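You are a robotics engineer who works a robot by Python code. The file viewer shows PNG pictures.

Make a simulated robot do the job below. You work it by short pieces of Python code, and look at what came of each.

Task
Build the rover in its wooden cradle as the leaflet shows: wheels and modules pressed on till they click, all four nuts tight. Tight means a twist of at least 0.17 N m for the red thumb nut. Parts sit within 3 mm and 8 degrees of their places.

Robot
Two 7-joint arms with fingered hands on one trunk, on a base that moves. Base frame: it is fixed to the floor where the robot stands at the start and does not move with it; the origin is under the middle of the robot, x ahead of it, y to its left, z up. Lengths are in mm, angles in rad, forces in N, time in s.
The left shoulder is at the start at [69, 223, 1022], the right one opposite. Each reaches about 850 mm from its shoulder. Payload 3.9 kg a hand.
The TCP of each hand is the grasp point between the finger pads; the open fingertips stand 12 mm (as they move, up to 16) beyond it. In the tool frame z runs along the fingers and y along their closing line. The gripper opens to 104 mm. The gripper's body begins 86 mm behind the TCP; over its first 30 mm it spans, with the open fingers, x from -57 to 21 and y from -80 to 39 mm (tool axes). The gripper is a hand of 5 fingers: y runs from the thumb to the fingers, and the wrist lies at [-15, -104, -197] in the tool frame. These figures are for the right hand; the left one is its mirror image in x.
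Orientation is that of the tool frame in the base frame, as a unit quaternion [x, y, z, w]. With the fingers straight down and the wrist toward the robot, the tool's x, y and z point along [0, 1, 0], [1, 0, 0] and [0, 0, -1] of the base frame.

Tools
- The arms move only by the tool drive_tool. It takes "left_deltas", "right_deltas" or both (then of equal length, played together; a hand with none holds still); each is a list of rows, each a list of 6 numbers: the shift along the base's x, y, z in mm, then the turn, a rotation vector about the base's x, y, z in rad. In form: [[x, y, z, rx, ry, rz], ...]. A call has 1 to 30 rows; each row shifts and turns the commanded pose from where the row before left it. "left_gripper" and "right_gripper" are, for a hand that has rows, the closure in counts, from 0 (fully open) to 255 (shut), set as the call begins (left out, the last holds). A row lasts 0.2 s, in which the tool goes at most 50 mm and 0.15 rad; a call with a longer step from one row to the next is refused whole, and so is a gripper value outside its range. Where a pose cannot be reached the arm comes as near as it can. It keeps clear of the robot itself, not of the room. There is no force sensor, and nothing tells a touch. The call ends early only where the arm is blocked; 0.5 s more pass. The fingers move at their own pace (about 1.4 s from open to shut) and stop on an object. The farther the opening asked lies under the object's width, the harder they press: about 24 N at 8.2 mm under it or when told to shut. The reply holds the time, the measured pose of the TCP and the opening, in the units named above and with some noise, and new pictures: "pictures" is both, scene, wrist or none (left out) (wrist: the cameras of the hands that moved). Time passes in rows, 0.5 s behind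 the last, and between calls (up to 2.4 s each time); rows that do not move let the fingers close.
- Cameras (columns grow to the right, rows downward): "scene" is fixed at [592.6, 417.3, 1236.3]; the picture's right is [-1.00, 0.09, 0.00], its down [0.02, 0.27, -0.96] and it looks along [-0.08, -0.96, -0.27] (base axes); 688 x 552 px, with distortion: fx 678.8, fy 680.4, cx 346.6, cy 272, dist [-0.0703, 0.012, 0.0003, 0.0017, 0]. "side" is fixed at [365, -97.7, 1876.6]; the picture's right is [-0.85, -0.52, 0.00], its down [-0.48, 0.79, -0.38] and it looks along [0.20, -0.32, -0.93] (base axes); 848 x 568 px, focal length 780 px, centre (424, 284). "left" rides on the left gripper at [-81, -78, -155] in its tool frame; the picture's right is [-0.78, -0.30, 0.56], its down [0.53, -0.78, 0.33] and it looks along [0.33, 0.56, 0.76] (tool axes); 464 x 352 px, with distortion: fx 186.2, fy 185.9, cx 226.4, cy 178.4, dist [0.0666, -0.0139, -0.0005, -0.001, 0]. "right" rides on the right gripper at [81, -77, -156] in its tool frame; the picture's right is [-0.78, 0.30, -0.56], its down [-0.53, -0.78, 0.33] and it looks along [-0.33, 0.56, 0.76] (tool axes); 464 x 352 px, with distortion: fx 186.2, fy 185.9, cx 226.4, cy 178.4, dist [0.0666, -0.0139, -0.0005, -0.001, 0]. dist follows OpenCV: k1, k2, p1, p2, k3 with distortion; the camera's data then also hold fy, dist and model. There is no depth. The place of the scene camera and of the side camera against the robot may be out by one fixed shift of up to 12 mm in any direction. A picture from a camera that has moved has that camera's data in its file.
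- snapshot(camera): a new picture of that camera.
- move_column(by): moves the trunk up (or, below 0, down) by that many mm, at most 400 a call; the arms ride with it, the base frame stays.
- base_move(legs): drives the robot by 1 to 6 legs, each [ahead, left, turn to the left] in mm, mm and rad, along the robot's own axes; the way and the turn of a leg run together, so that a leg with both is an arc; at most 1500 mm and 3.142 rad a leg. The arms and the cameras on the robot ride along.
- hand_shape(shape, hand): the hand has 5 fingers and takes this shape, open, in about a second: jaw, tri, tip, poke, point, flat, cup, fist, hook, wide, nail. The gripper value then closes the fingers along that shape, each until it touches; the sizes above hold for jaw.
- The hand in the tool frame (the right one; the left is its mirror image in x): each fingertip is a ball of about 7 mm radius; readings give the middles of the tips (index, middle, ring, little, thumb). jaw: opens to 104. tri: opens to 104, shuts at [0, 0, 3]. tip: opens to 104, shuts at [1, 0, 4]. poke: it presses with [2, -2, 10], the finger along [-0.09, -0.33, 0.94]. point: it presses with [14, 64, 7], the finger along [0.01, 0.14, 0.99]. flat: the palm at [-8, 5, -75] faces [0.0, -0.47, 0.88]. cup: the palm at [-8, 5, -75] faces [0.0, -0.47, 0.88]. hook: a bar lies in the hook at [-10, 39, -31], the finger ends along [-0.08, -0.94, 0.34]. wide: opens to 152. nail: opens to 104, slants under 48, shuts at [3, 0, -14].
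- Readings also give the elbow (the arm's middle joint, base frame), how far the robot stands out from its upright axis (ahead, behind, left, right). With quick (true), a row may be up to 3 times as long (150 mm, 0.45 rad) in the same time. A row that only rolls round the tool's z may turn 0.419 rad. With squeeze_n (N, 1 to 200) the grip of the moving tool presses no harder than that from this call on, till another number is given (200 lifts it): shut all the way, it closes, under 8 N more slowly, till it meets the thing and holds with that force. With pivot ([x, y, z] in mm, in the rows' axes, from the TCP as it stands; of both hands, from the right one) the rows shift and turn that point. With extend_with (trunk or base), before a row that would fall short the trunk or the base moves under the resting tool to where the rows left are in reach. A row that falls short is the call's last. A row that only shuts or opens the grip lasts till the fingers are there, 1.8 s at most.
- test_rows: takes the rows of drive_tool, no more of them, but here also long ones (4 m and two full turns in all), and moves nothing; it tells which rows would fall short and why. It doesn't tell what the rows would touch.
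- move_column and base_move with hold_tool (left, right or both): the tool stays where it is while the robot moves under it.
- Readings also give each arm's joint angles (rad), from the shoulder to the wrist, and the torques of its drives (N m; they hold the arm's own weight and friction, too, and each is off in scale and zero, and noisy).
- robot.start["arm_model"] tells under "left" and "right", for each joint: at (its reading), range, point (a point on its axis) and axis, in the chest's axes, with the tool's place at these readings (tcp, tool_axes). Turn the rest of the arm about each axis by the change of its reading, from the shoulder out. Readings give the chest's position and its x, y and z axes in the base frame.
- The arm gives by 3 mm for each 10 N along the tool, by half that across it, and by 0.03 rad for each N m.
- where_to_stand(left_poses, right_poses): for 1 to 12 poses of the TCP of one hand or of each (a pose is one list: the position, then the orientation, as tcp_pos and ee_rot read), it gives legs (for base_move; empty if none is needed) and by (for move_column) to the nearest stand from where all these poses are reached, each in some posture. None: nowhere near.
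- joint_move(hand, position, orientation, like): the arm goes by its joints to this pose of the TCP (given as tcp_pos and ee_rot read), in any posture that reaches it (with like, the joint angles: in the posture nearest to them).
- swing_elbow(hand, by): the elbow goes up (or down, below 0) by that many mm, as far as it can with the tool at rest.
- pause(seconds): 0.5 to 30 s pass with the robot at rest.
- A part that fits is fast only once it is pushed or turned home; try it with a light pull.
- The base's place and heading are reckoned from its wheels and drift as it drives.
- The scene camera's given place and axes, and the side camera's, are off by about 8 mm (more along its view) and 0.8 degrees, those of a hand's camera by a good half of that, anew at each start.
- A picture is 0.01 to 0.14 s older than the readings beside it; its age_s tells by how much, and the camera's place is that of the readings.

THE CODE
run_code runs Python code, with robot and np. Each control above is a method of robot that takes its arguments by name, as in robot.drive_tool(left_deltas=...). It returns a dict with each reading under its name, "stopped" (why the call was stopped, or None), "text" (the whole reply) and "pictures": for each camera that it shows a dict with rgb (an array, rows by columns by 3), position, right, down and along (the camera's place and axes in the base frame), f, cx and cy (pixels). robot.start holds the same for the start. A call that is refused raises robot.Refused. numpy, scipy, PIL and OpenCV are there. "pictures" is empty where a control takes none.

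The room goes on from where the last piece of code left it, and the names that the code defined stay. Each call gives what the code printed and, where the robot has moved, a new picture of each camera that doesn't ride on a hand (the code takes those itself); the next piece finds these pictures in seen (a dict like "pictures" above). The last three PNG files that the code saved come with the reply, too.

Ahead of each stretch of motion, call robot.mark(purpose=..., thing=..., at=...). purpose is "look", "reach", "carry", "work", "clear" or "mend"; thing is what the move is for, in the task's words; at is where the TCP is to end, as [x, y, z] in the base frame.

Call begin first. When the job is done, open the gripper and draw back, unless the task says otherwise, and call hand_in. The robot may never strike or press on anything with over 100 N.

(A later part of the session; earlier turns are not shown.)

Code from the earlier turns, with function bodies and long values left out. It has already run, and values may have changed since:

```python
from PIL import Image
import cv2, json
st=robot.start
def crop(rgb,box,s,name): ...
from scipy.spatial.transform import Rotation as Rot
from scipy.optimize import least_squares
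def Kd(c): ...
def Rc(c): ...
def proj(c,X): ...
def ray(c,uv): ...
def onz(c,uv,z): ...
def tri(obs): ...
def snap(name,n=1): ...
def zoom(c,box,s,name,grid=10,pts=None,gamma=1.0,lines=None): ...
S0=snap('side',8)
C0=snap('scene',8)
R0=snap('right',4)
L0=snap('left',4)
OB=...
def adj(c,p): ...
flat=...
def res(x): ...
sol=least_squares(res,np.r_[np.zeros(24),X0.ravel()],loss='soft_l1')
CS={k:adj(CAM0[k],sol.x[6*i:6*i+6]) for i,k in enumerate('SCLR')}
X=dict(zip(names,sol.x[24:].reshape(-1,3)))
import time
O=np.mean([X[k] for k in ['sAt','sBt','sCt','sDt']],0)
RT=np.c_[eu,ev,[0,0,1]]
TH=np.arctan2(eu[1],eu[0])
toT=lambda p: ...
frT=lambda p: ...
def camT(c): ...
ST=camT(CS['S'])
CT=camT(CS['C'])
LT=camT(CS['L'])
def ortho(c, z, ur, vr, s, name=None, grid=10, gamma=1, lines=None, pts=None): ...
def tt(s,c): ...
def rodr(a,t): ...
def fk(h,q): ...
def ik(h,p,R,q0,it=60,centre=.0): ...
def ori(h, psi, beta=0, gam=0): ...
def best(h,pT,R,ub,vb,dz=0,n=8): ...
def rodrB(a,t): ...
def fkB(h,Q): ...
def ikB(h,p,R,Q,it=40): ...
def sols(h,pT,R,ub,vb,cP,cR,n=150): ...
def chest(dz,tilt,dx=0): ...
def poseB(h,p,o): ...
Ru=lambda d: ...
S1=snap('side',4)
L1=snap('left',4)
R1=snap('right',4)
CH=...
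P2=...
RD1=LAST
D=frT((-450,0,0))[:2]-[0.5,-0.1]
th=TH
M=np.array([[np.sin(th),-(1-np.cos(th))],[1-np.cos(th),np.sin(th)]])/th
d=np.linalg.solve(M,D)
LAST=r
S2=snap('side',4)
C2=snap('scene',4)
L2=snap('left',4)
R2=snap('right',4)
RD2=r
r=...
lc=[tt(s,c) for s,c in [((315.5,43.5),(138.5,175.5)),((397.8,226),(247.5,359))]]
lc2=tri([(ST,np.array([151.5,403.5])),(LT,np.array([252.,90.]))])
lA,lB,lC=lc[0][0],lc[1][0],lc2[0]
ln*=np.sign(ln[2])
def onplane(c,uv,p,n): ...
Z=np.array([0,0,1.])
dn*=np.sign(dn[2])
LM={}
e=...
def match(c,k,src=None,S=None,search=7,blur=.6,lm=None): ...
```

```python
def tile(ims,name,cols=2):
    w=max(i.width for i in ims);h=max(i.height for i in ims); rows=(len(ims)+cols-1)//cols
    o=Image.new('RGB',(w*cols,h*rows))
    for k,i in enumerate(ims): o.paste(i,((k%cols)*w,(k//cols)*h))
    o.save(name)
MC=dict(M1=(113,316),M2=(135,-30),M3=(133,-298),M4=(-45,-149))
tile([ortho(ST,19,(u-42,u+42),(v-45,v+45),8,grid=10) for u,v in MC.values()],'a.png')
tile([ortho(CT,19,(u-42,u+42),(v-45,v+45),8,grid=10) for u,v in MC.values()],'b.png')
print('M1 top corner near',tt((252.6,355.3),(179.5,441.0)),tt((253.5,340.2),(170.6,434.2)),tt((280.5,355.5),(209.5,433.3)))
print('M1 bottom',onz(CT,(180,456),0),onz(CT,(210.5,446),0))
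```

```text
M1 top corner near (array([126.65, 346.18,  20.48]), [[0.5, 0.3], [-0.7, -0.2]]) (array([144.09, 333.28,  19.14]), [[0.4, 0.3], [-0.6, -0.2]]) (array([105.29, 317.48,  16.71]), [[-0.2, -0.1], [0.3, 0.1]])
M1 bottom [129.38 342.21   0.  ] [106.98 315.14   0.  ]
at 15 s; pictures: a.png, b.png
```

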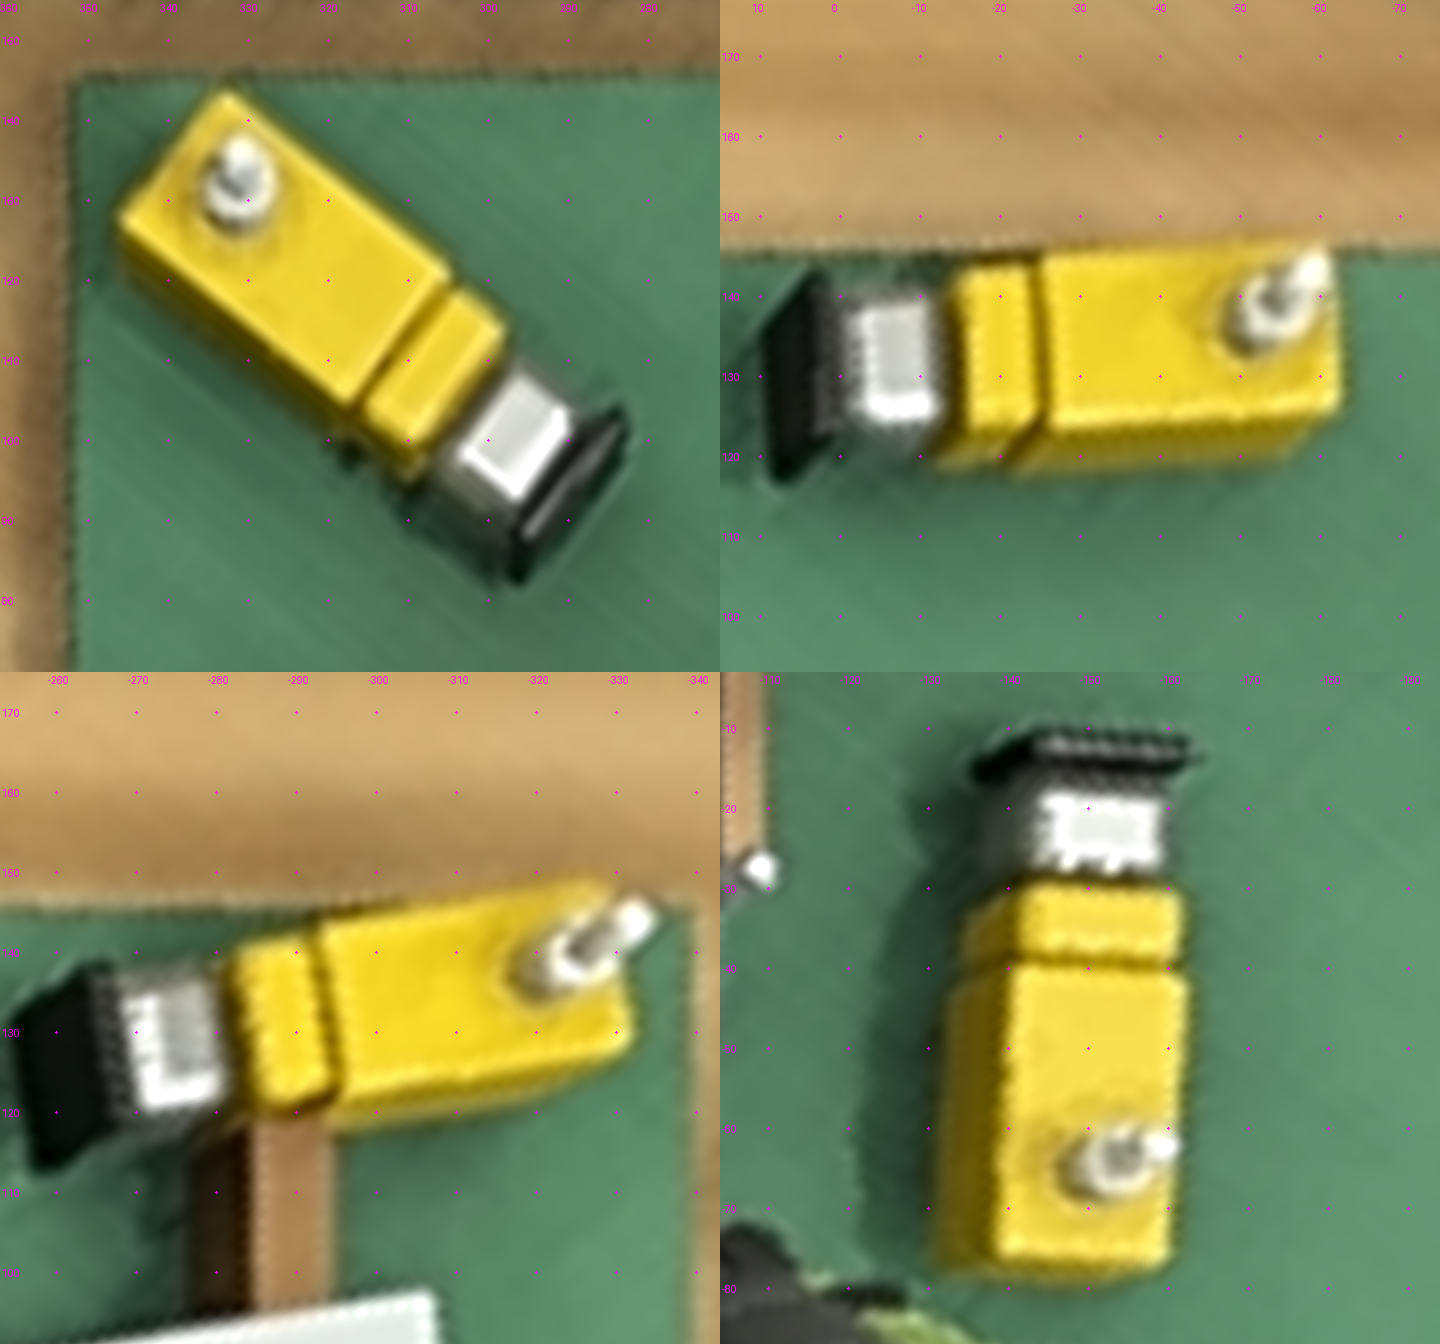

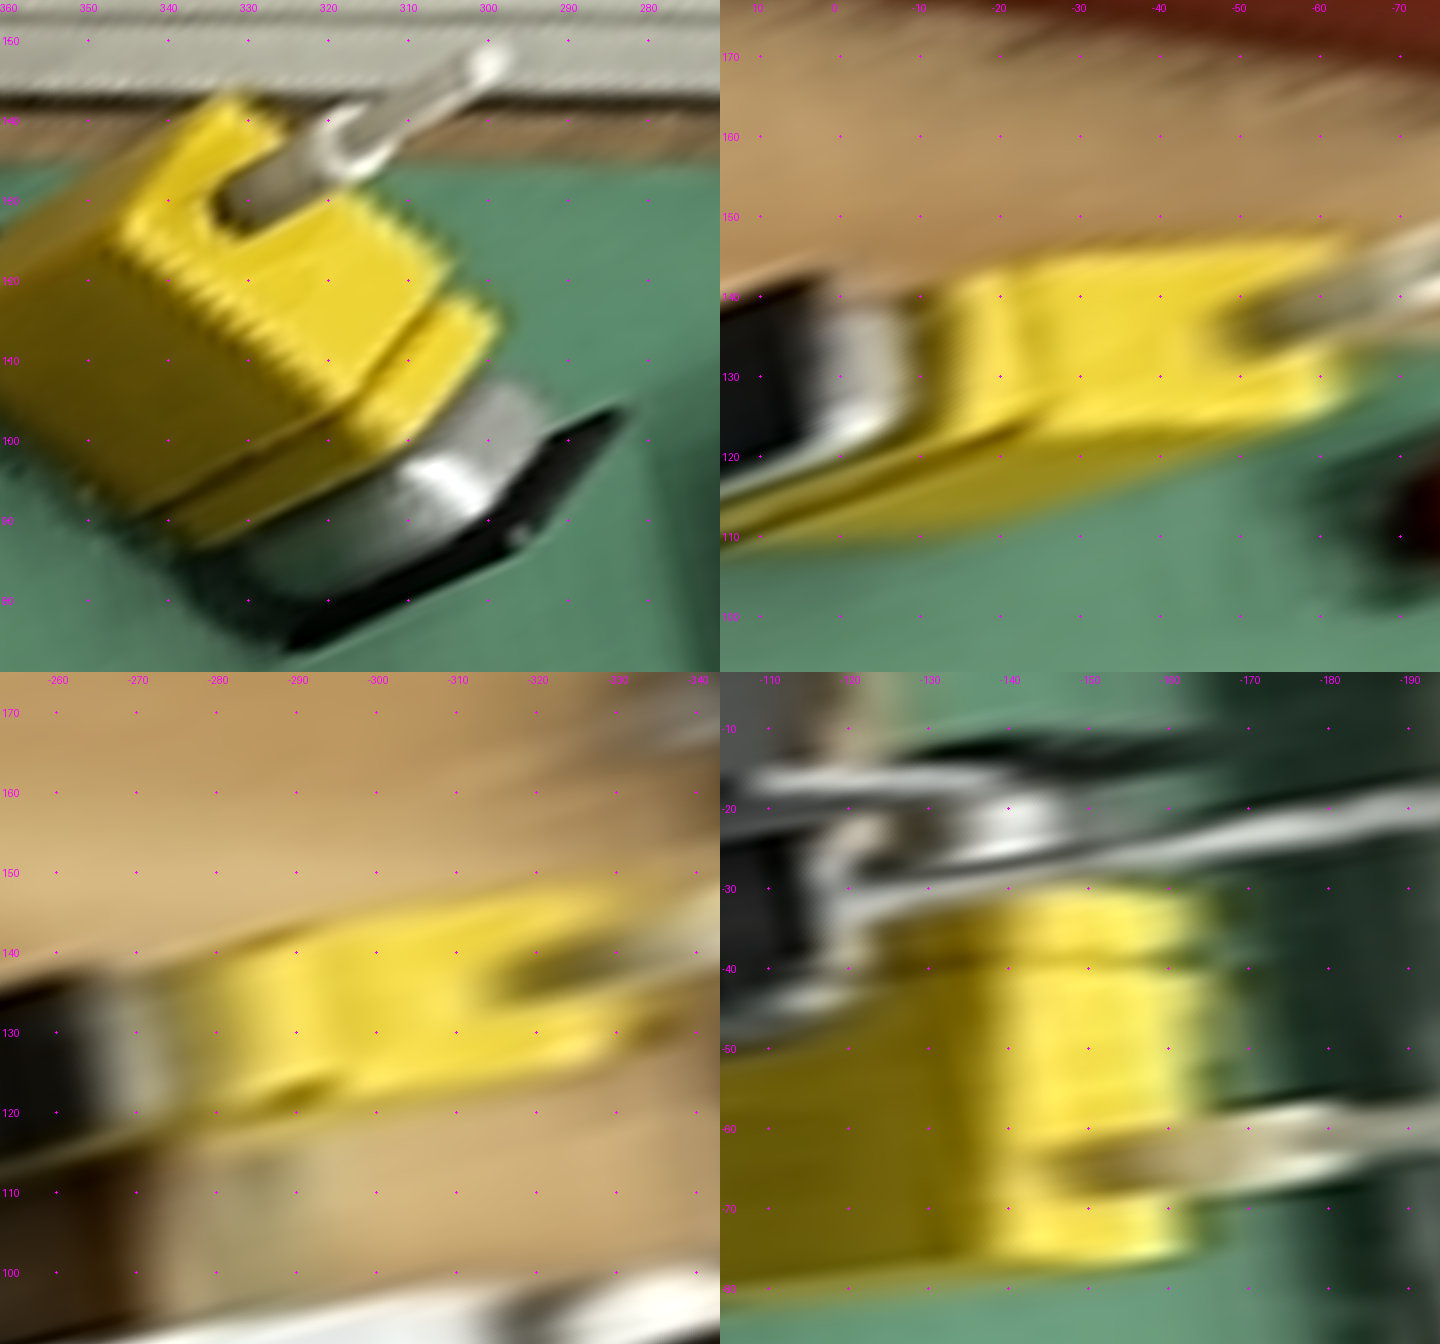

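```python
def poseR(r,h): return np.array(r[h+'_tcp_pos'],float),Rot.from_quat(r[h+'_ee_rot']).as_matrix()
MOUNT={'right':[], 'left':[]}
def addmount(r,c,h):
    p,R=poseR(r,h); MOUNT[h].append(np.r_[R.T@(c['position']-p),Rot.from_matrix(R.T@Rc(c).T).as_rotvec()])
for r_,l_,rr_ in ((st,L0,R0),(RD1,L1,R1),(RD2,L2,R2)):
    addmount(r_,l_,'left'); addmount(r_,rr_,'right')
for h in MOUNT: print(h,(np.array(MOUNT[h])*[1,1,1,57.3,57.3,57.3]).round(2))
def seg(a,b,ra,rb,n=4):
    a,b=np.array(a,float),np.array(b,float); return [np.r_[a+(b-a)*t,ra+(rb-ra)*t] for t in np.linspace(0,1,n)]
def handmodel(h,w,shape='tip'):
    y=w/2+7; S=[]; tag=[]
    def add(L,t): S.extend(L); tag.extend([t]*len(L))
    if shape=='tip':
        add(seg((0,y,3),(3,.72*y+12,-18),7.2,8,4),'tip'); add(seg((3,.72*y+12,-18),(7,.45*y+20,-44),8.5,9,4),'fin'); add(seg((7,.45*y+20,-44),(11,24,-86),9.5,11,4),'fin')
        for x,dz in ((-9,0),(-26,-5),(-42,-12)):
            add(seg((x,31,-42+dz),(x,24,-86),10,11,3),'curl'); add(seg((x,31,-42+dz),(x+1,2,-36+dz),10,8.5,4),'curl'); add(seg((x+1,-4,-46+dz),(x+1,-4,-46+dz),7.5,7.5,1),'curl')
    else:
        for x,z0,x1 in ((6,3,11),(-11,4,-9),(-28,0,-28),(-43,-17,-46)):
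            add(seg((x,y,z0),(x,.75*y+14,z0-20),7.2,8,4),'tip'); add(seg((x,.75*y+14,z0-20),(x,.5*y+20,z0*.6-46),8.5,9,3),'fin'); add(seg((x,.5*y+20,z0*.6-46),(x1,24,-86),9.5,11,3),'fin')
    add(seg((0,-y,2),(0,-.8*y-6,-22),7.5,9,4),'tip'); add(seg((0,-.8*y-6,-22),(2,-.45*y-14,-55),9.5,12,4),'fin'); add(seg((2,-.45*y-14,-55),(3,-30,-88),14,19,3),'fin')
    for x in (-37,-18,1): add(seg((x,17,-98),(x*.7-5,-45,-128),21,27,4),'palm')
    add(seg((-15,-58,-136),(-15,-104,-197),36,50,4),'wrist')
    add([np.r_[85,-84,-166,26]],'cam'); add(seg((70,-84,-166),(10,-84,-166),12,12,3),'cam')
    S=np.array(S)
    if h=='left': S[:,0]*=-1
    return S,tag
def overlay(c,p,R,S,box,s,name=None,gamma=.6):
    Pw=p+S[:,:3]@R.T; uv=proj(c,Pw); dz=(Pw-c['position'])@Rc(c)[2]; t=np.linspace(0,6.29,20)
    L=[np.c_[u+np.cos(t)*r*c['f']/d,v+np.sin(t)*r*c['f']/d] for (u,v),r,d in zip(uv,S[:,3],dz) if d>20]
    return zoom(c,box,s,name,grid=0,lines=L,gamma=gamma)
Sb=adj(S0,sol.x[:6]); Cb=adj(C0,sol.x[6:12])
def withrgb(c,c2): c=dict(c); c['rgb']=c2['rgb']; return c
overlay(Sb,*poseR(st,'right'),handmodel('right',104,'jaw')[0],(540,220,848,500),5,'a.png')
overlay(withrgb(Cb,C2),*poseR(RD2,'right'),handmodel('right',104,'tip')[0],(360,0,500,100),10,'b.png')
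overlay(Cb,*poseR(st,'left'),handmodel('left',104,'jaw')[0],(440,0,688,330),4.5,'c.png')
```

```text
right [[  79.44  -78.1  -155.28  -38.78   38.46  143.6 ]
 [  80.56  -77.62 -156.05  -38.65   38.45  143.7 ]
 [  81.42  -77.91 -155.72  -38.53   38.51  143.86]]
left [[ -81.9   -79.14 -155.48  -38.64  -38.63 -143.78]
 [ -82.12  -78.15 -155.44  -38.47  -38.54 -143.51]
 [ -83.98  -77.7  -154.93  -38.69  -38.27 -143.66]]
at 15 s; pictures: a.png, b.png, c.png
```

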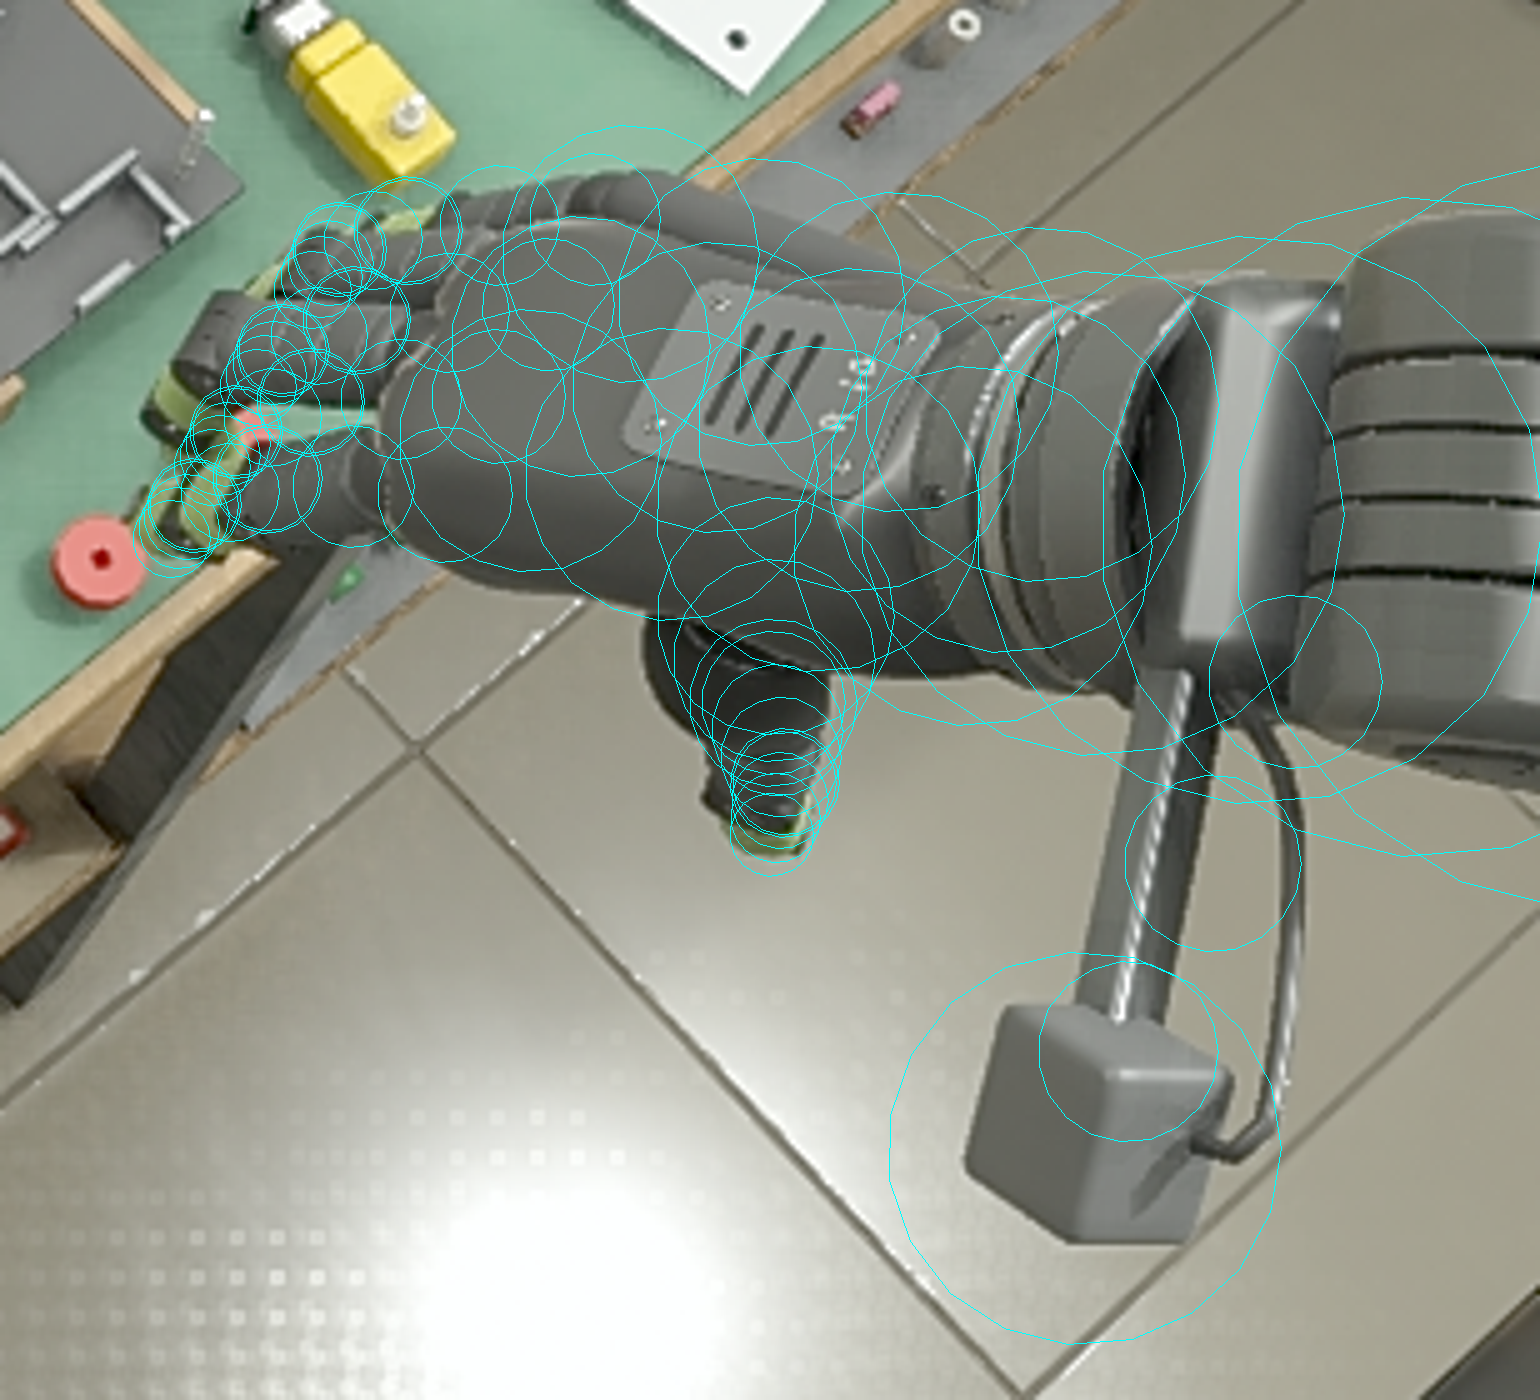

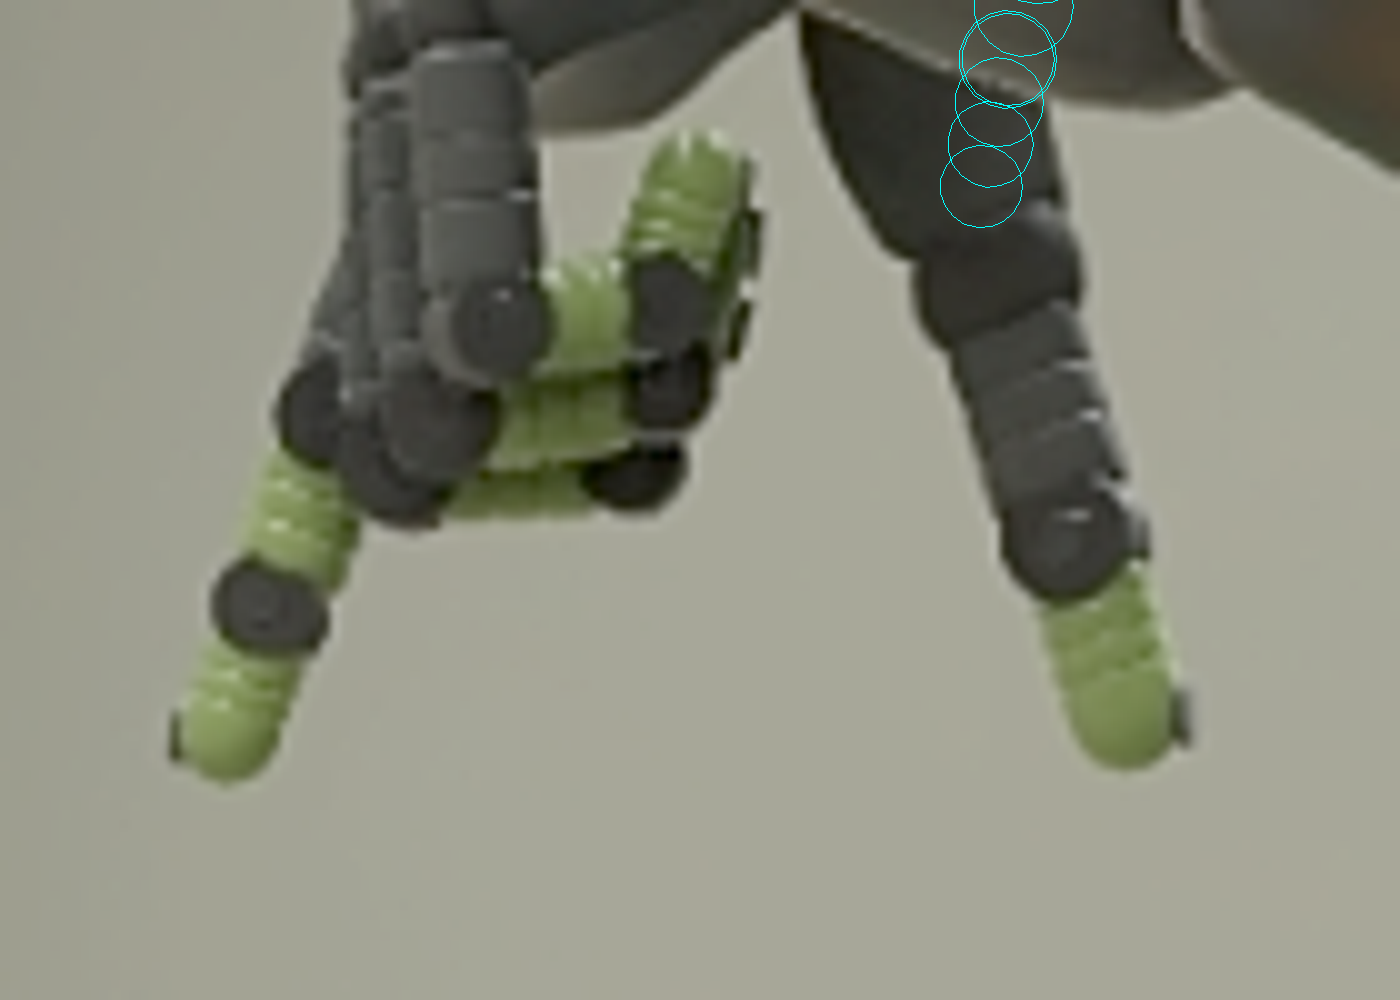

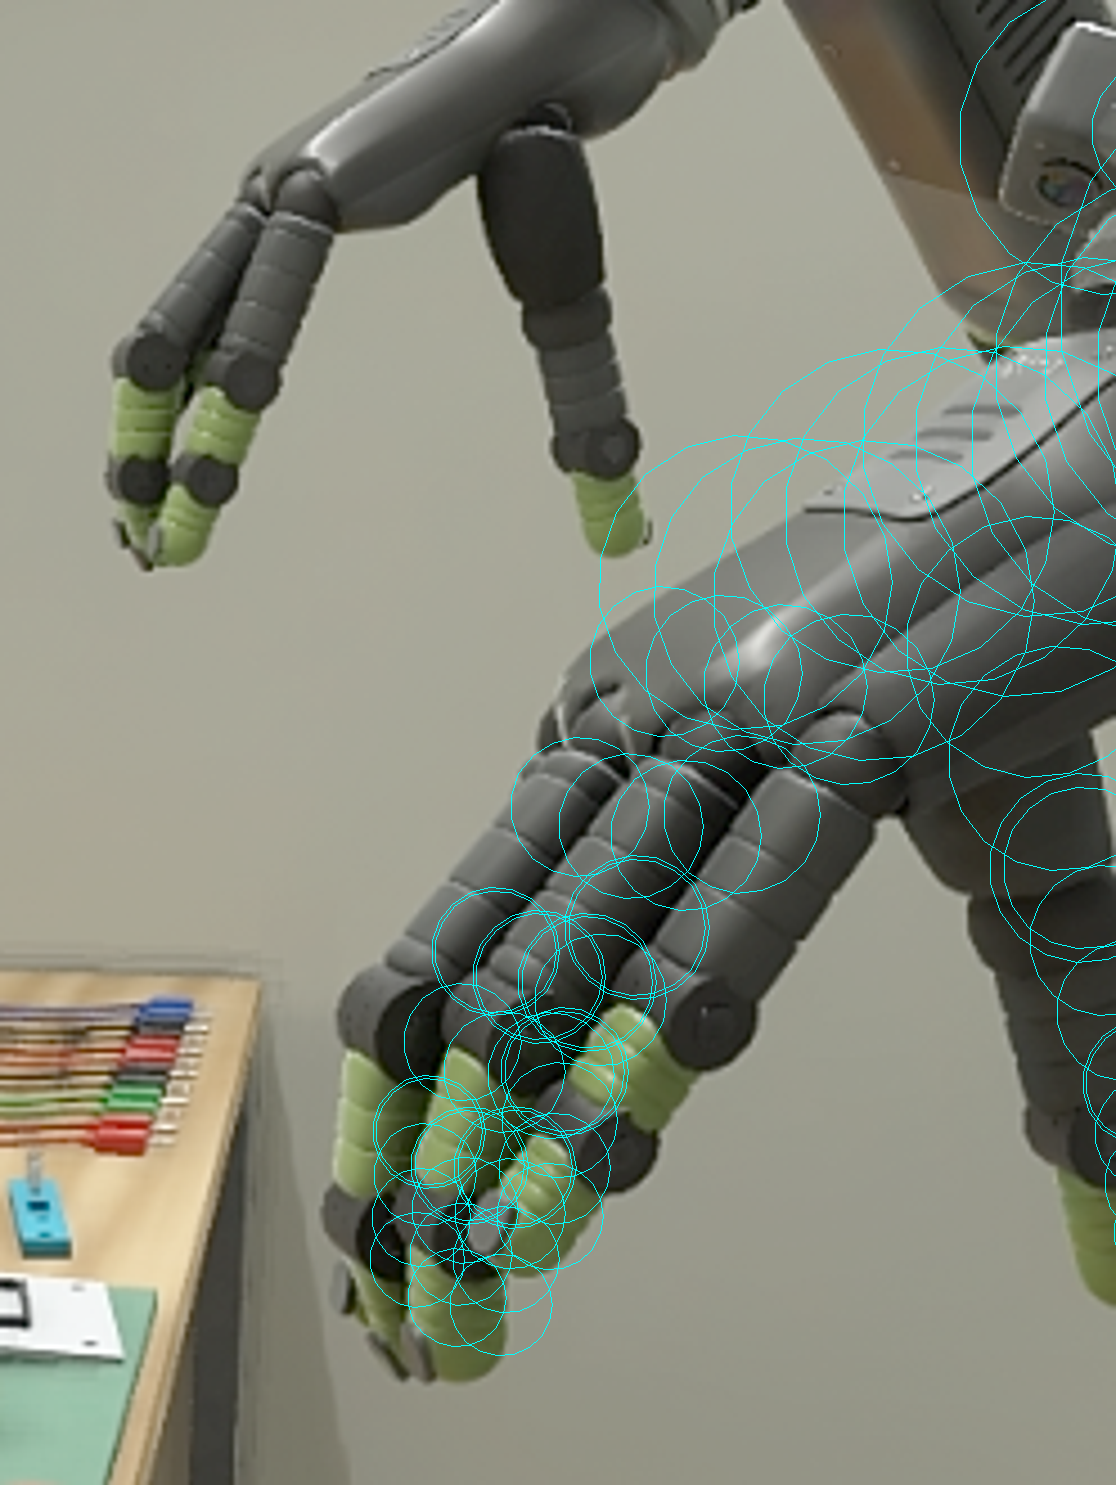

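```python
tile([zoom(L2,(190,140,240,190),14,None,grid=5,gamma=.7),zoom(L2,(230,245,280,295),14,None,grid=5,gamma=.7),zoom(R2,(220,140,270,190),14,None,grid=5,gamma=.7),zoom(R2,(185,245,235,295),14,None,grid=5,gamma=.7)],'a.png')
tile([zoom(S1,(590,225,640,275),14,None,grid=5,gamma=.7),zoom(S1,(735,305,785,355),14,None,grid=5,gamma=.7),zoom(C0,(455,85,505,135),14,None,grid=5,gamma=.7),zoom(C0,(550,85,600,135),14,None,grid=5,gamma=.7)],'b.png')
```

```text
at 15 s; pictures: a.png, b.png
```

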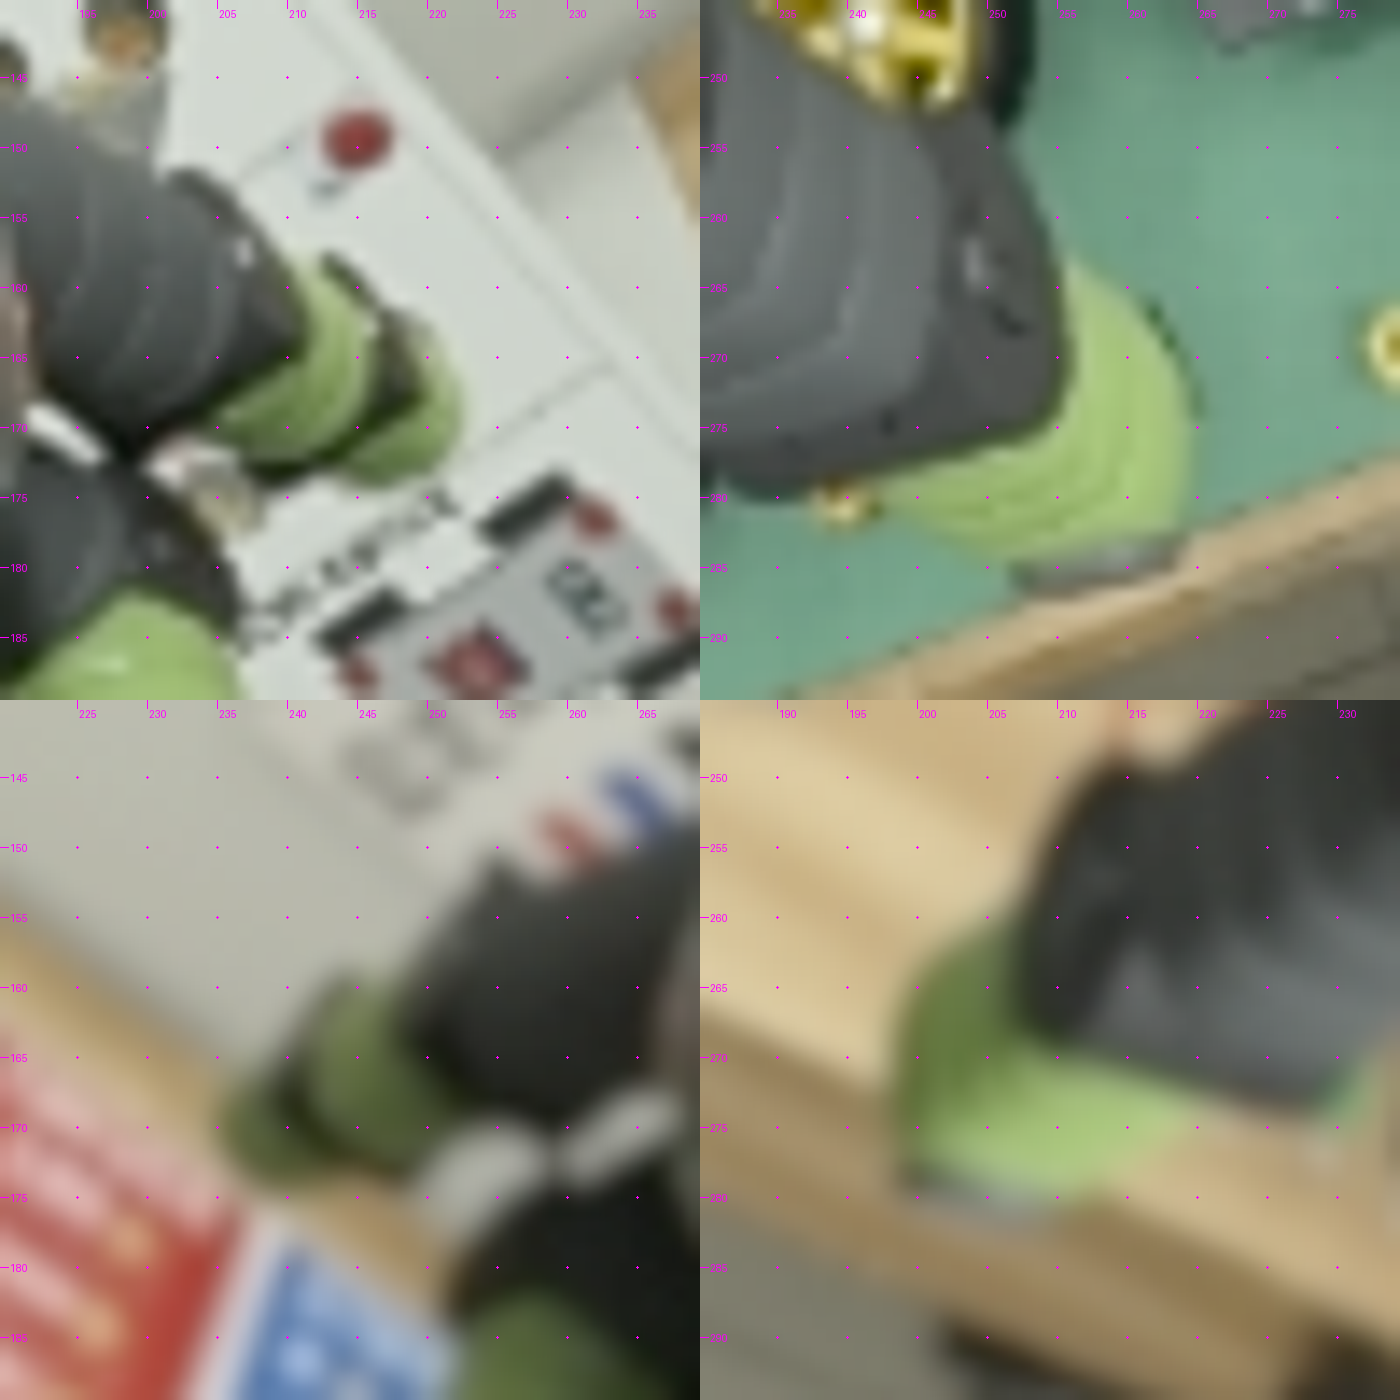

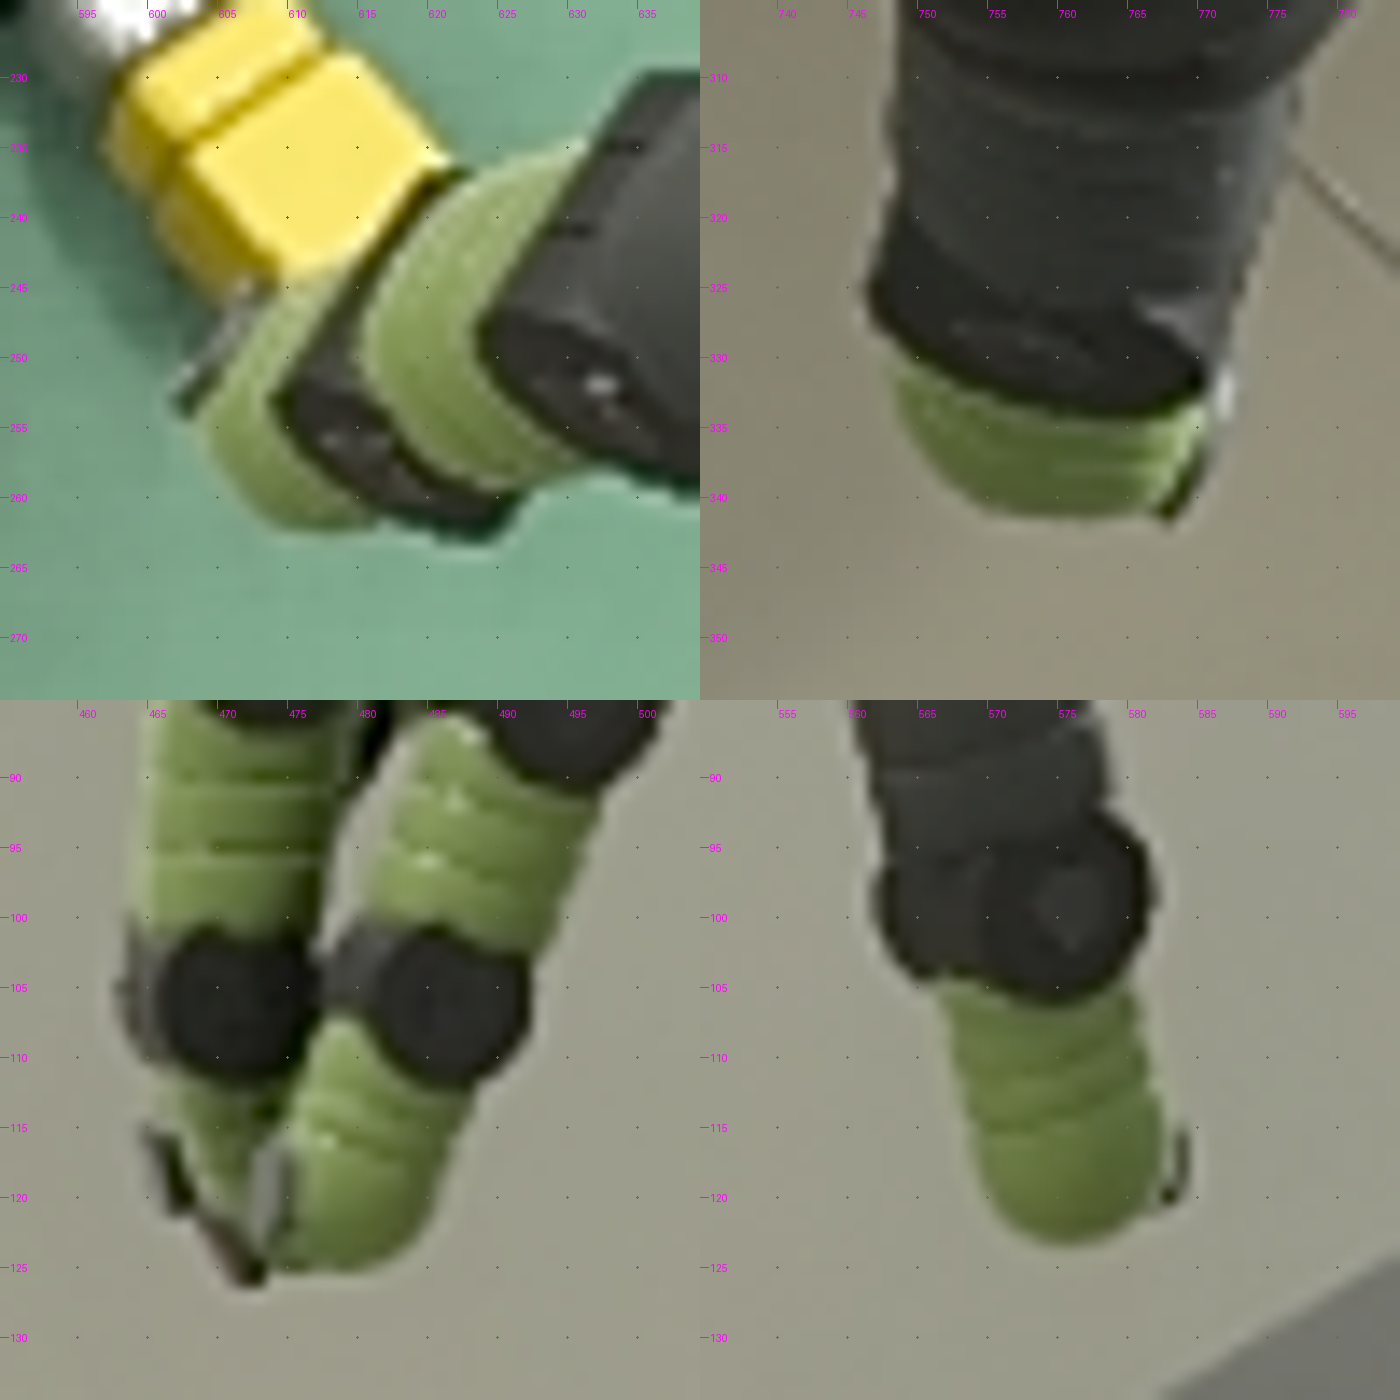

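```python
from scipy.sparse import lil_matrix
MN={'right':(np.array([81.3,-78.0,-155.5]),Rot.from_rotvec(np.radians([-38.63,38.48,143.69])).as_matrix()),'left':(np.array([-81.3,-78.0,-155.5]),Rot.from_rotvec(np.radians([-38.63,-38.48,-143.69])).as_matrix())}
def toolB(c,h):
    R=Rc(c).T@MN[h][1].T; return np.array(c['position'])-R@MN[h][0],R
Rz=lambda a:Rot.from_euler('z',a).as_matrix()
PT={k:toT(v) for k,v in X.items()}; PT.update({k:v[0] for k,v in LM.items()})
FOB={k:{c:np.array(uv,float) for c,uv in v.items() if c in 'SC'} for k,v in OB.items()}
for k in LM:
    if k not in FOB: FOB[k]={'S':proj(ST,LM[k][0])[0]}
    if k.startswith('lf'):
        m=match(CT,k,blur=.5)
        if m and m[1]>.85: FOB[k]['C']=m[0]
FOB['n3']['S']=np.array([540+187/4-.5,200+437/4-.5])
FOB['wa1']['C']=np.array([291.5,288.8]); FOB['gear']['C']=np.array([366.5,271.8])
CAL=dict(S=np.zeros(6),C=np.zeros(6),left=np.zeros(9),right=np.zeros(9),z=np.zeros(1),st0=np.zeros(3),st1=np.zeros(3))
ST0,CT0=dict(ST),dict(CT); STAND='st1'
def B2T(stand=None,cal=None):
    cal=cal or CAL; s=cal[stand or STAND]; R=Rz(s[2])@RT.T; return R,-R@O+[s[0],s[1],cal['z'][0]]
def toolT(c,h,stand=None,cal=None):
    cal=cal or CAL; p,R=toolB(c,h); A,b=B2T(stand,cal); return A@(p+R@cal[h][6:9])+b,A@R
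def handcam(c,h,stand=None,cal=None):
    cal=cal or CAL; p,R=toolB(c,h); A,b=B2T(stand,cal); c=dict(c)
    c['position']=A@(p+R@(MN[h][0]+cal[h][:3]))+b; c['right'],c['down'],c['along']=(A@R@Rot.from_rotvec(cal[h][3:6]).as_matrix()@MN[h][1]).T; return c
def fixcam(k,c=None,cal=None):
    cal=cal or CAL; o=adj(ST0 if k=='S' else CT0,cal[k])
    if c is not None: o['rgb']=c['rgb']
    return o
FR=[]; TIPS=[]; INH=[]; GONE=set()
def addframe(c,h,stand=None,thr=.88,search=6,verbose=True):
    stand=stand or STAND; cc=handcam(c,h,stand); src=fixcam('S'); o={}
    for k in LM:
        if k in GONE: continue
        m=match(cc,k,src=src,blur=.6 if h=='left' else 1.3,search=search,lm=(PT[k],)+LM[k][1:])
        if m and m[1]>thr: o[k]=m[0]
    FR.append((h,c,stand,o))
    if verbose: print(h,len(o),{k:(uv-proj(cc,PT[k])[0]).round(1).tolist() for k,uv in o.items()})
CAL['left'][:3]=[1,4,2]
for c,h,s_ in ((L0,'left','st0'),(L1,'left','st0'),(R0,'right','st0'),(R1,'right','st0'),(L2,'left','st1'),(R2,'right','st1')): addframe(c,h,s_,search=8,verbose=False)
print([len(f[3]) for f in FR])
iR,tR=np.array([-.5,58.2,2.5]),np.array([0,-59.3,2.2]); iL=np.array([0,58,2.7])
TIPS+=[('right',R0,'st0',tR,'C',(575.8,116.6)),('right',R0,'st0',np.array([5.7,58.5,3]),'C',(478.9,119.5)),('left',L0,'st0',np.array([27.9,60,-.2]),'C',(541.3,295.7)),
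('left',L1,'st0',iL,'C',(541.9,56.3)),('left',L2,'st1',iL,'C',(382.3,73.0)),('left',L2,'st1',tR,'C',(471.9,71.1)),('right',R1,'st0',tR,'S',(759.3,331)),('right',R1,'st0',iR,'S',(612.7,253.3))]
INH+=[('left',L2,iL,(216.8,168.6)),('left',L2,tR,(255.3,275.3)),('right',R2,iR,(241,168.8)),('right',R2,tR,(207.2,270.3))]
def solveBA(verbose=True):
    global ST,CT
    keys=list(CAL); pn=list(PT); n0=sum(len(CAL[k]) for k in keys)
    def unpack(x):
        cal={};i=0
        for k in keys: cal[k]=x[i:i+len(CAL[k])]; i+=len(CAL[k])
        return cal,dict(zip(pn,x[i:].reshape(-1,3)))
    def res(x,rep=False):
        cal,Pp=unpack(x); r=[]; fc={k:fixcam(k,None,cal) for k in 'SC'}
        for k in 'SC':
            ns=[n for n in pn if k in FOB[n]]; e=proj(fc[k],[Pp[n] for n in ns])-np.array([FOB[n][k] for n in ns]); r.append(e.ravel()/.3)
            if rep: print(k,'rms',np.sqrt((e**2).mean()).round(2))
        for h,c,s_,o in FR:
            if not o: continue
            e=proj(handcam(c,h,s_,cal),[Pp[n] for n in o])-np.array(list(o.values())); r.append(e.ravel()/(.3 if h=='left' else .4))
            if rep: print(h,s_,len(o),'mean',e.mean(0),'rms',np.sqrt((e**2).mean()).round(2))
        for h,c,s_,tp,k,uv in TIPS:
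            p,R=toolT(c,h,s_,cal); e=proj(fc[k],p+R@tp)[0]-uv; r.append(e/.5)
            if rep: print('tip',h,k,e)
        for h,c,tp,uv in INH:
            p,R=toolT(c,h,'st0',cal); e=proj(handcam(c,h,'st0',cal),p+R@tp)[0]-uv; r.append(e/.6)
            if rep: print('inhand',h,e)
        for h in ('left','right'): r+=[cal[h][:3]/4,cal[h][3:6]/.008,cal[h][6:]/.7]
        for k in 'SC': r+=[cal[k][:3]/30,cal[k][3:]/.03]
        for g in flat:
            z=np.array([Pp[n][2] for n in g]); r.append((z-z.mean())/.4)
        s4=np.array([Pp[k] for k in ('sAt','sBt','sCt','sDt')]); r+=[s4.mean(0)[:2]/.02,[(s4[0,0]+s4[1,0]-s4[2,0]-s4[3,0])/.05],[np.mean([Pp[k][2] for k in('m1','m2','m3')])/.02]]
        r.append(np.array([Pp[n]-PT0[n] for n in pn]).ravel()/15)
        return np.concatenate(r)
    x0=np.r_[np.concatenate([CAL[k] for k in keys]),np.array([PT[n] for n in pn]).ravel()]
    s=least_squares(res,x0,loss='soft_l1',x_scale='jac',max_nfev=25)
    cal,Pp=unpack(s.x); CAL.update({k:v.copy() for k,v in cal.items()}); PT.update({k:v.copy() for k,v in Pp.items()}); ST=fixcam('S'); CT=fixcam('C')
    if verbose: res(s.x,True)
    for k in keys: print(k,np.array2string(CAL[k],precision=4))
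    print({k:PT[k].round(1).tolist() for k in ('sAt','sDt','m1','m3','w1','w4')})
PT0={k:v.copy() for k,v in PT.items()}
t=time.time(); solveBA(); print(time.time()-t)
```

```text
[8, 14, 25, 26, 16, 11]
S rms 0.14
C rms 0.19
left st0 8 mean [ 0.17 -0.21] rms 0.31
left st0 14 mean [-0.06 -0.03] rms 0.14
right st0 25 mean [-0.23 -0.27] rms 0.49
right st0 26 mean [ 0.21 -0.02] rms 0.93
left st1 16 mean [-0.02  0.09] rms 0.17
right st1 11 mean [0.22 0.08] rms 0.23
tip right C [-0.1   0.19]
tip right C [ 0.2  -0.55]
tip left C [ 0.06 -0.1 ]
tip left C [-0.21  0.16]
tip left C [ 0.27 -0.16]
tip left C [ 0.24 -0.35]
tip right S [-0.31  0.17]
tip right S [ 0.02 -0.15]
inhand left [0.21 1.28]
inhand left [-0.33 -0.25]
inhand right [0.06 1.16]
inhand right [-0.03 -0.13]
S [ 8.0379 -2.6513 -8.1469 -0.0008  0.0057 -0.0001]
C [ 1.6133 -7.968  -4.3278 -0.0016 -0.0006 -0.    ]
left [ 3.018   3.1292 -3.5397  0.0137  0.0016  0.0006 -0.0824  0.258   0.312 ]
right [ 3.63   -6.6349 -3.8188 -0.0036 -0.0004 -0.0028 -0.0706 -0.2255 -0.1298]
z [-6.8287]
st0 [ 7.2528 -3.3343  0.0006]
st1 [ 7.3563 -2.2159 -0.0015]
{'sAt': [36.7, 87.7, 64.4], 'sDt': [-36.8, -87.8, 64.4], 'm1': [150.3, 348.6, 0.1], 'm3': [-121.2, -348.3, 0.3], 'w1': [30.4, 299.5, 25.8], 'w4': [49.5, -150.5, 26.2]}
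25.170161247253418
at 15 s; pictures: none, as the robot has not moved
```

```python
ortho(fixcam('S',S1),0,(-160,260),(-100,700),2,'a.png',grid=50)
tile([ortho(fixcam('S',S1),19,(u-42,u+42),(v-45,v+45),8,grid=10) for u,v in MC.values()],'b.png')
print(tt((86,489),(0,0))[0] if 0 else '', tt((34,531),(86,489)) ,tt((57,503),(86,489)))
print({k:PT[k].round(1).tolist() for k in PT})
```

```text
(array([ 42.11, 622.04, 158.24]), [[16.6, 8.4], [-32.6, -9.5]]) (array([ 61.28, 596.1 , 138.14]), [[14.3, 7.4], [-27.0, -7.8]])
{'sAt': [36.7, 87.7, 64.4], 'sAb': [36.1, 88.0, 25.5], 'sBt': [-36.7, 87.7, 64.4], 'sBb': [-37.5, 88.0, 25.5], 'sCt': [36.8, -87.7, 64.4], 'sDt': [-36.8, -87.8, 64.4], 'pA': [51.5, 99.1, 24.0], 'pB': [-51.3, 98.2, 25.4], 'dh1': [82.2, -291.8, 22.0], 'dh3': [-90.4, -321.0, 8.5], 'dh4': [-102.8, -248.2, 7.6], 'dc1': [95.8, -301.9, 22.5], 'dc2': [79.4, -205.8, 21.4], 'dc4': [-117.2, -238.8, 5.9], 'dc3': [-100.5, -335.1, 7.1], 'm1': [150.3, 348.6, 0.1], 'm2': [-122.1, 347.2, -0.4], 'm3': [-121.2, -348.3, 0.3], 'n1': [134.4, -201.6, 15.9], 'n2': [127.2, -124.4, 15.7], 'n3': [-103.8, -47.9, 15.8], 'n4': [-104.8, 1.9, 15.7], 'w1': [30.4, 299.5, 25.8], 'w2': [-57.7, 270.8, 25.9], 'w3': [-16.3, 171.1, 25.9], 'w4': [49.5, -150.5, 26.2], 'sp1': [136.1, 116.1, 24.5], 'sp2': [84.3, 119.0, 24.4], 'sp3': [-93.3, 210.2, 24.4], 'sp4': [-108.6, 88.3, 24.5], 't1': [126.5, 328.7, 38.0], 't2': [134.6, -51.0, 38.2], 't3': [135.1, -315.5, 38.2], 't4': [-64.7, -148.0, 37.8], 'dh2': [70.6, -220.5, 18.5], 'm4': [152.3, -350.4, -1.8], 'ch0': [23.3, 47.3, 35.3], 'ch1': [-23.7, 46.4, 33.2], 'ch2': [23.1, -45.5, 35.3], 'ch3': [-24.8, -44.6, 38.1], 'bl0': [38.5, 0.8, 35.5], 'bl1': [-39.6, 0.9, 36.1], 'lf0': [270.7, 412.6, 180.5], 'lf1': [271.5, 272.9, 182.2], 'lf2': [270.7, 143.6, 181.1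], 'lf3': [230.0, 410.6, 109.9], 'lf4': [228.0, 276.1, 106.7], 'lf5': [228.3, 144.2, 107.7], 'lf6': [184.2, 412.8, 30.9], 'lf7': [188.1, 276.2, 37.9], 'lf8': [184.5, 146.7, 31.9], 'lf9': [293.4, 86.9, 220.7], 'lf10': [250.0, 87.3, 145.7], 'lf11': [307.1, 426.0, 245.2], 'wa1': [209.9, -249.9, 4.9], 'gear': [101.2, -403.9, 2.7]}
at 15 s; pictures: a.png, b.png
```

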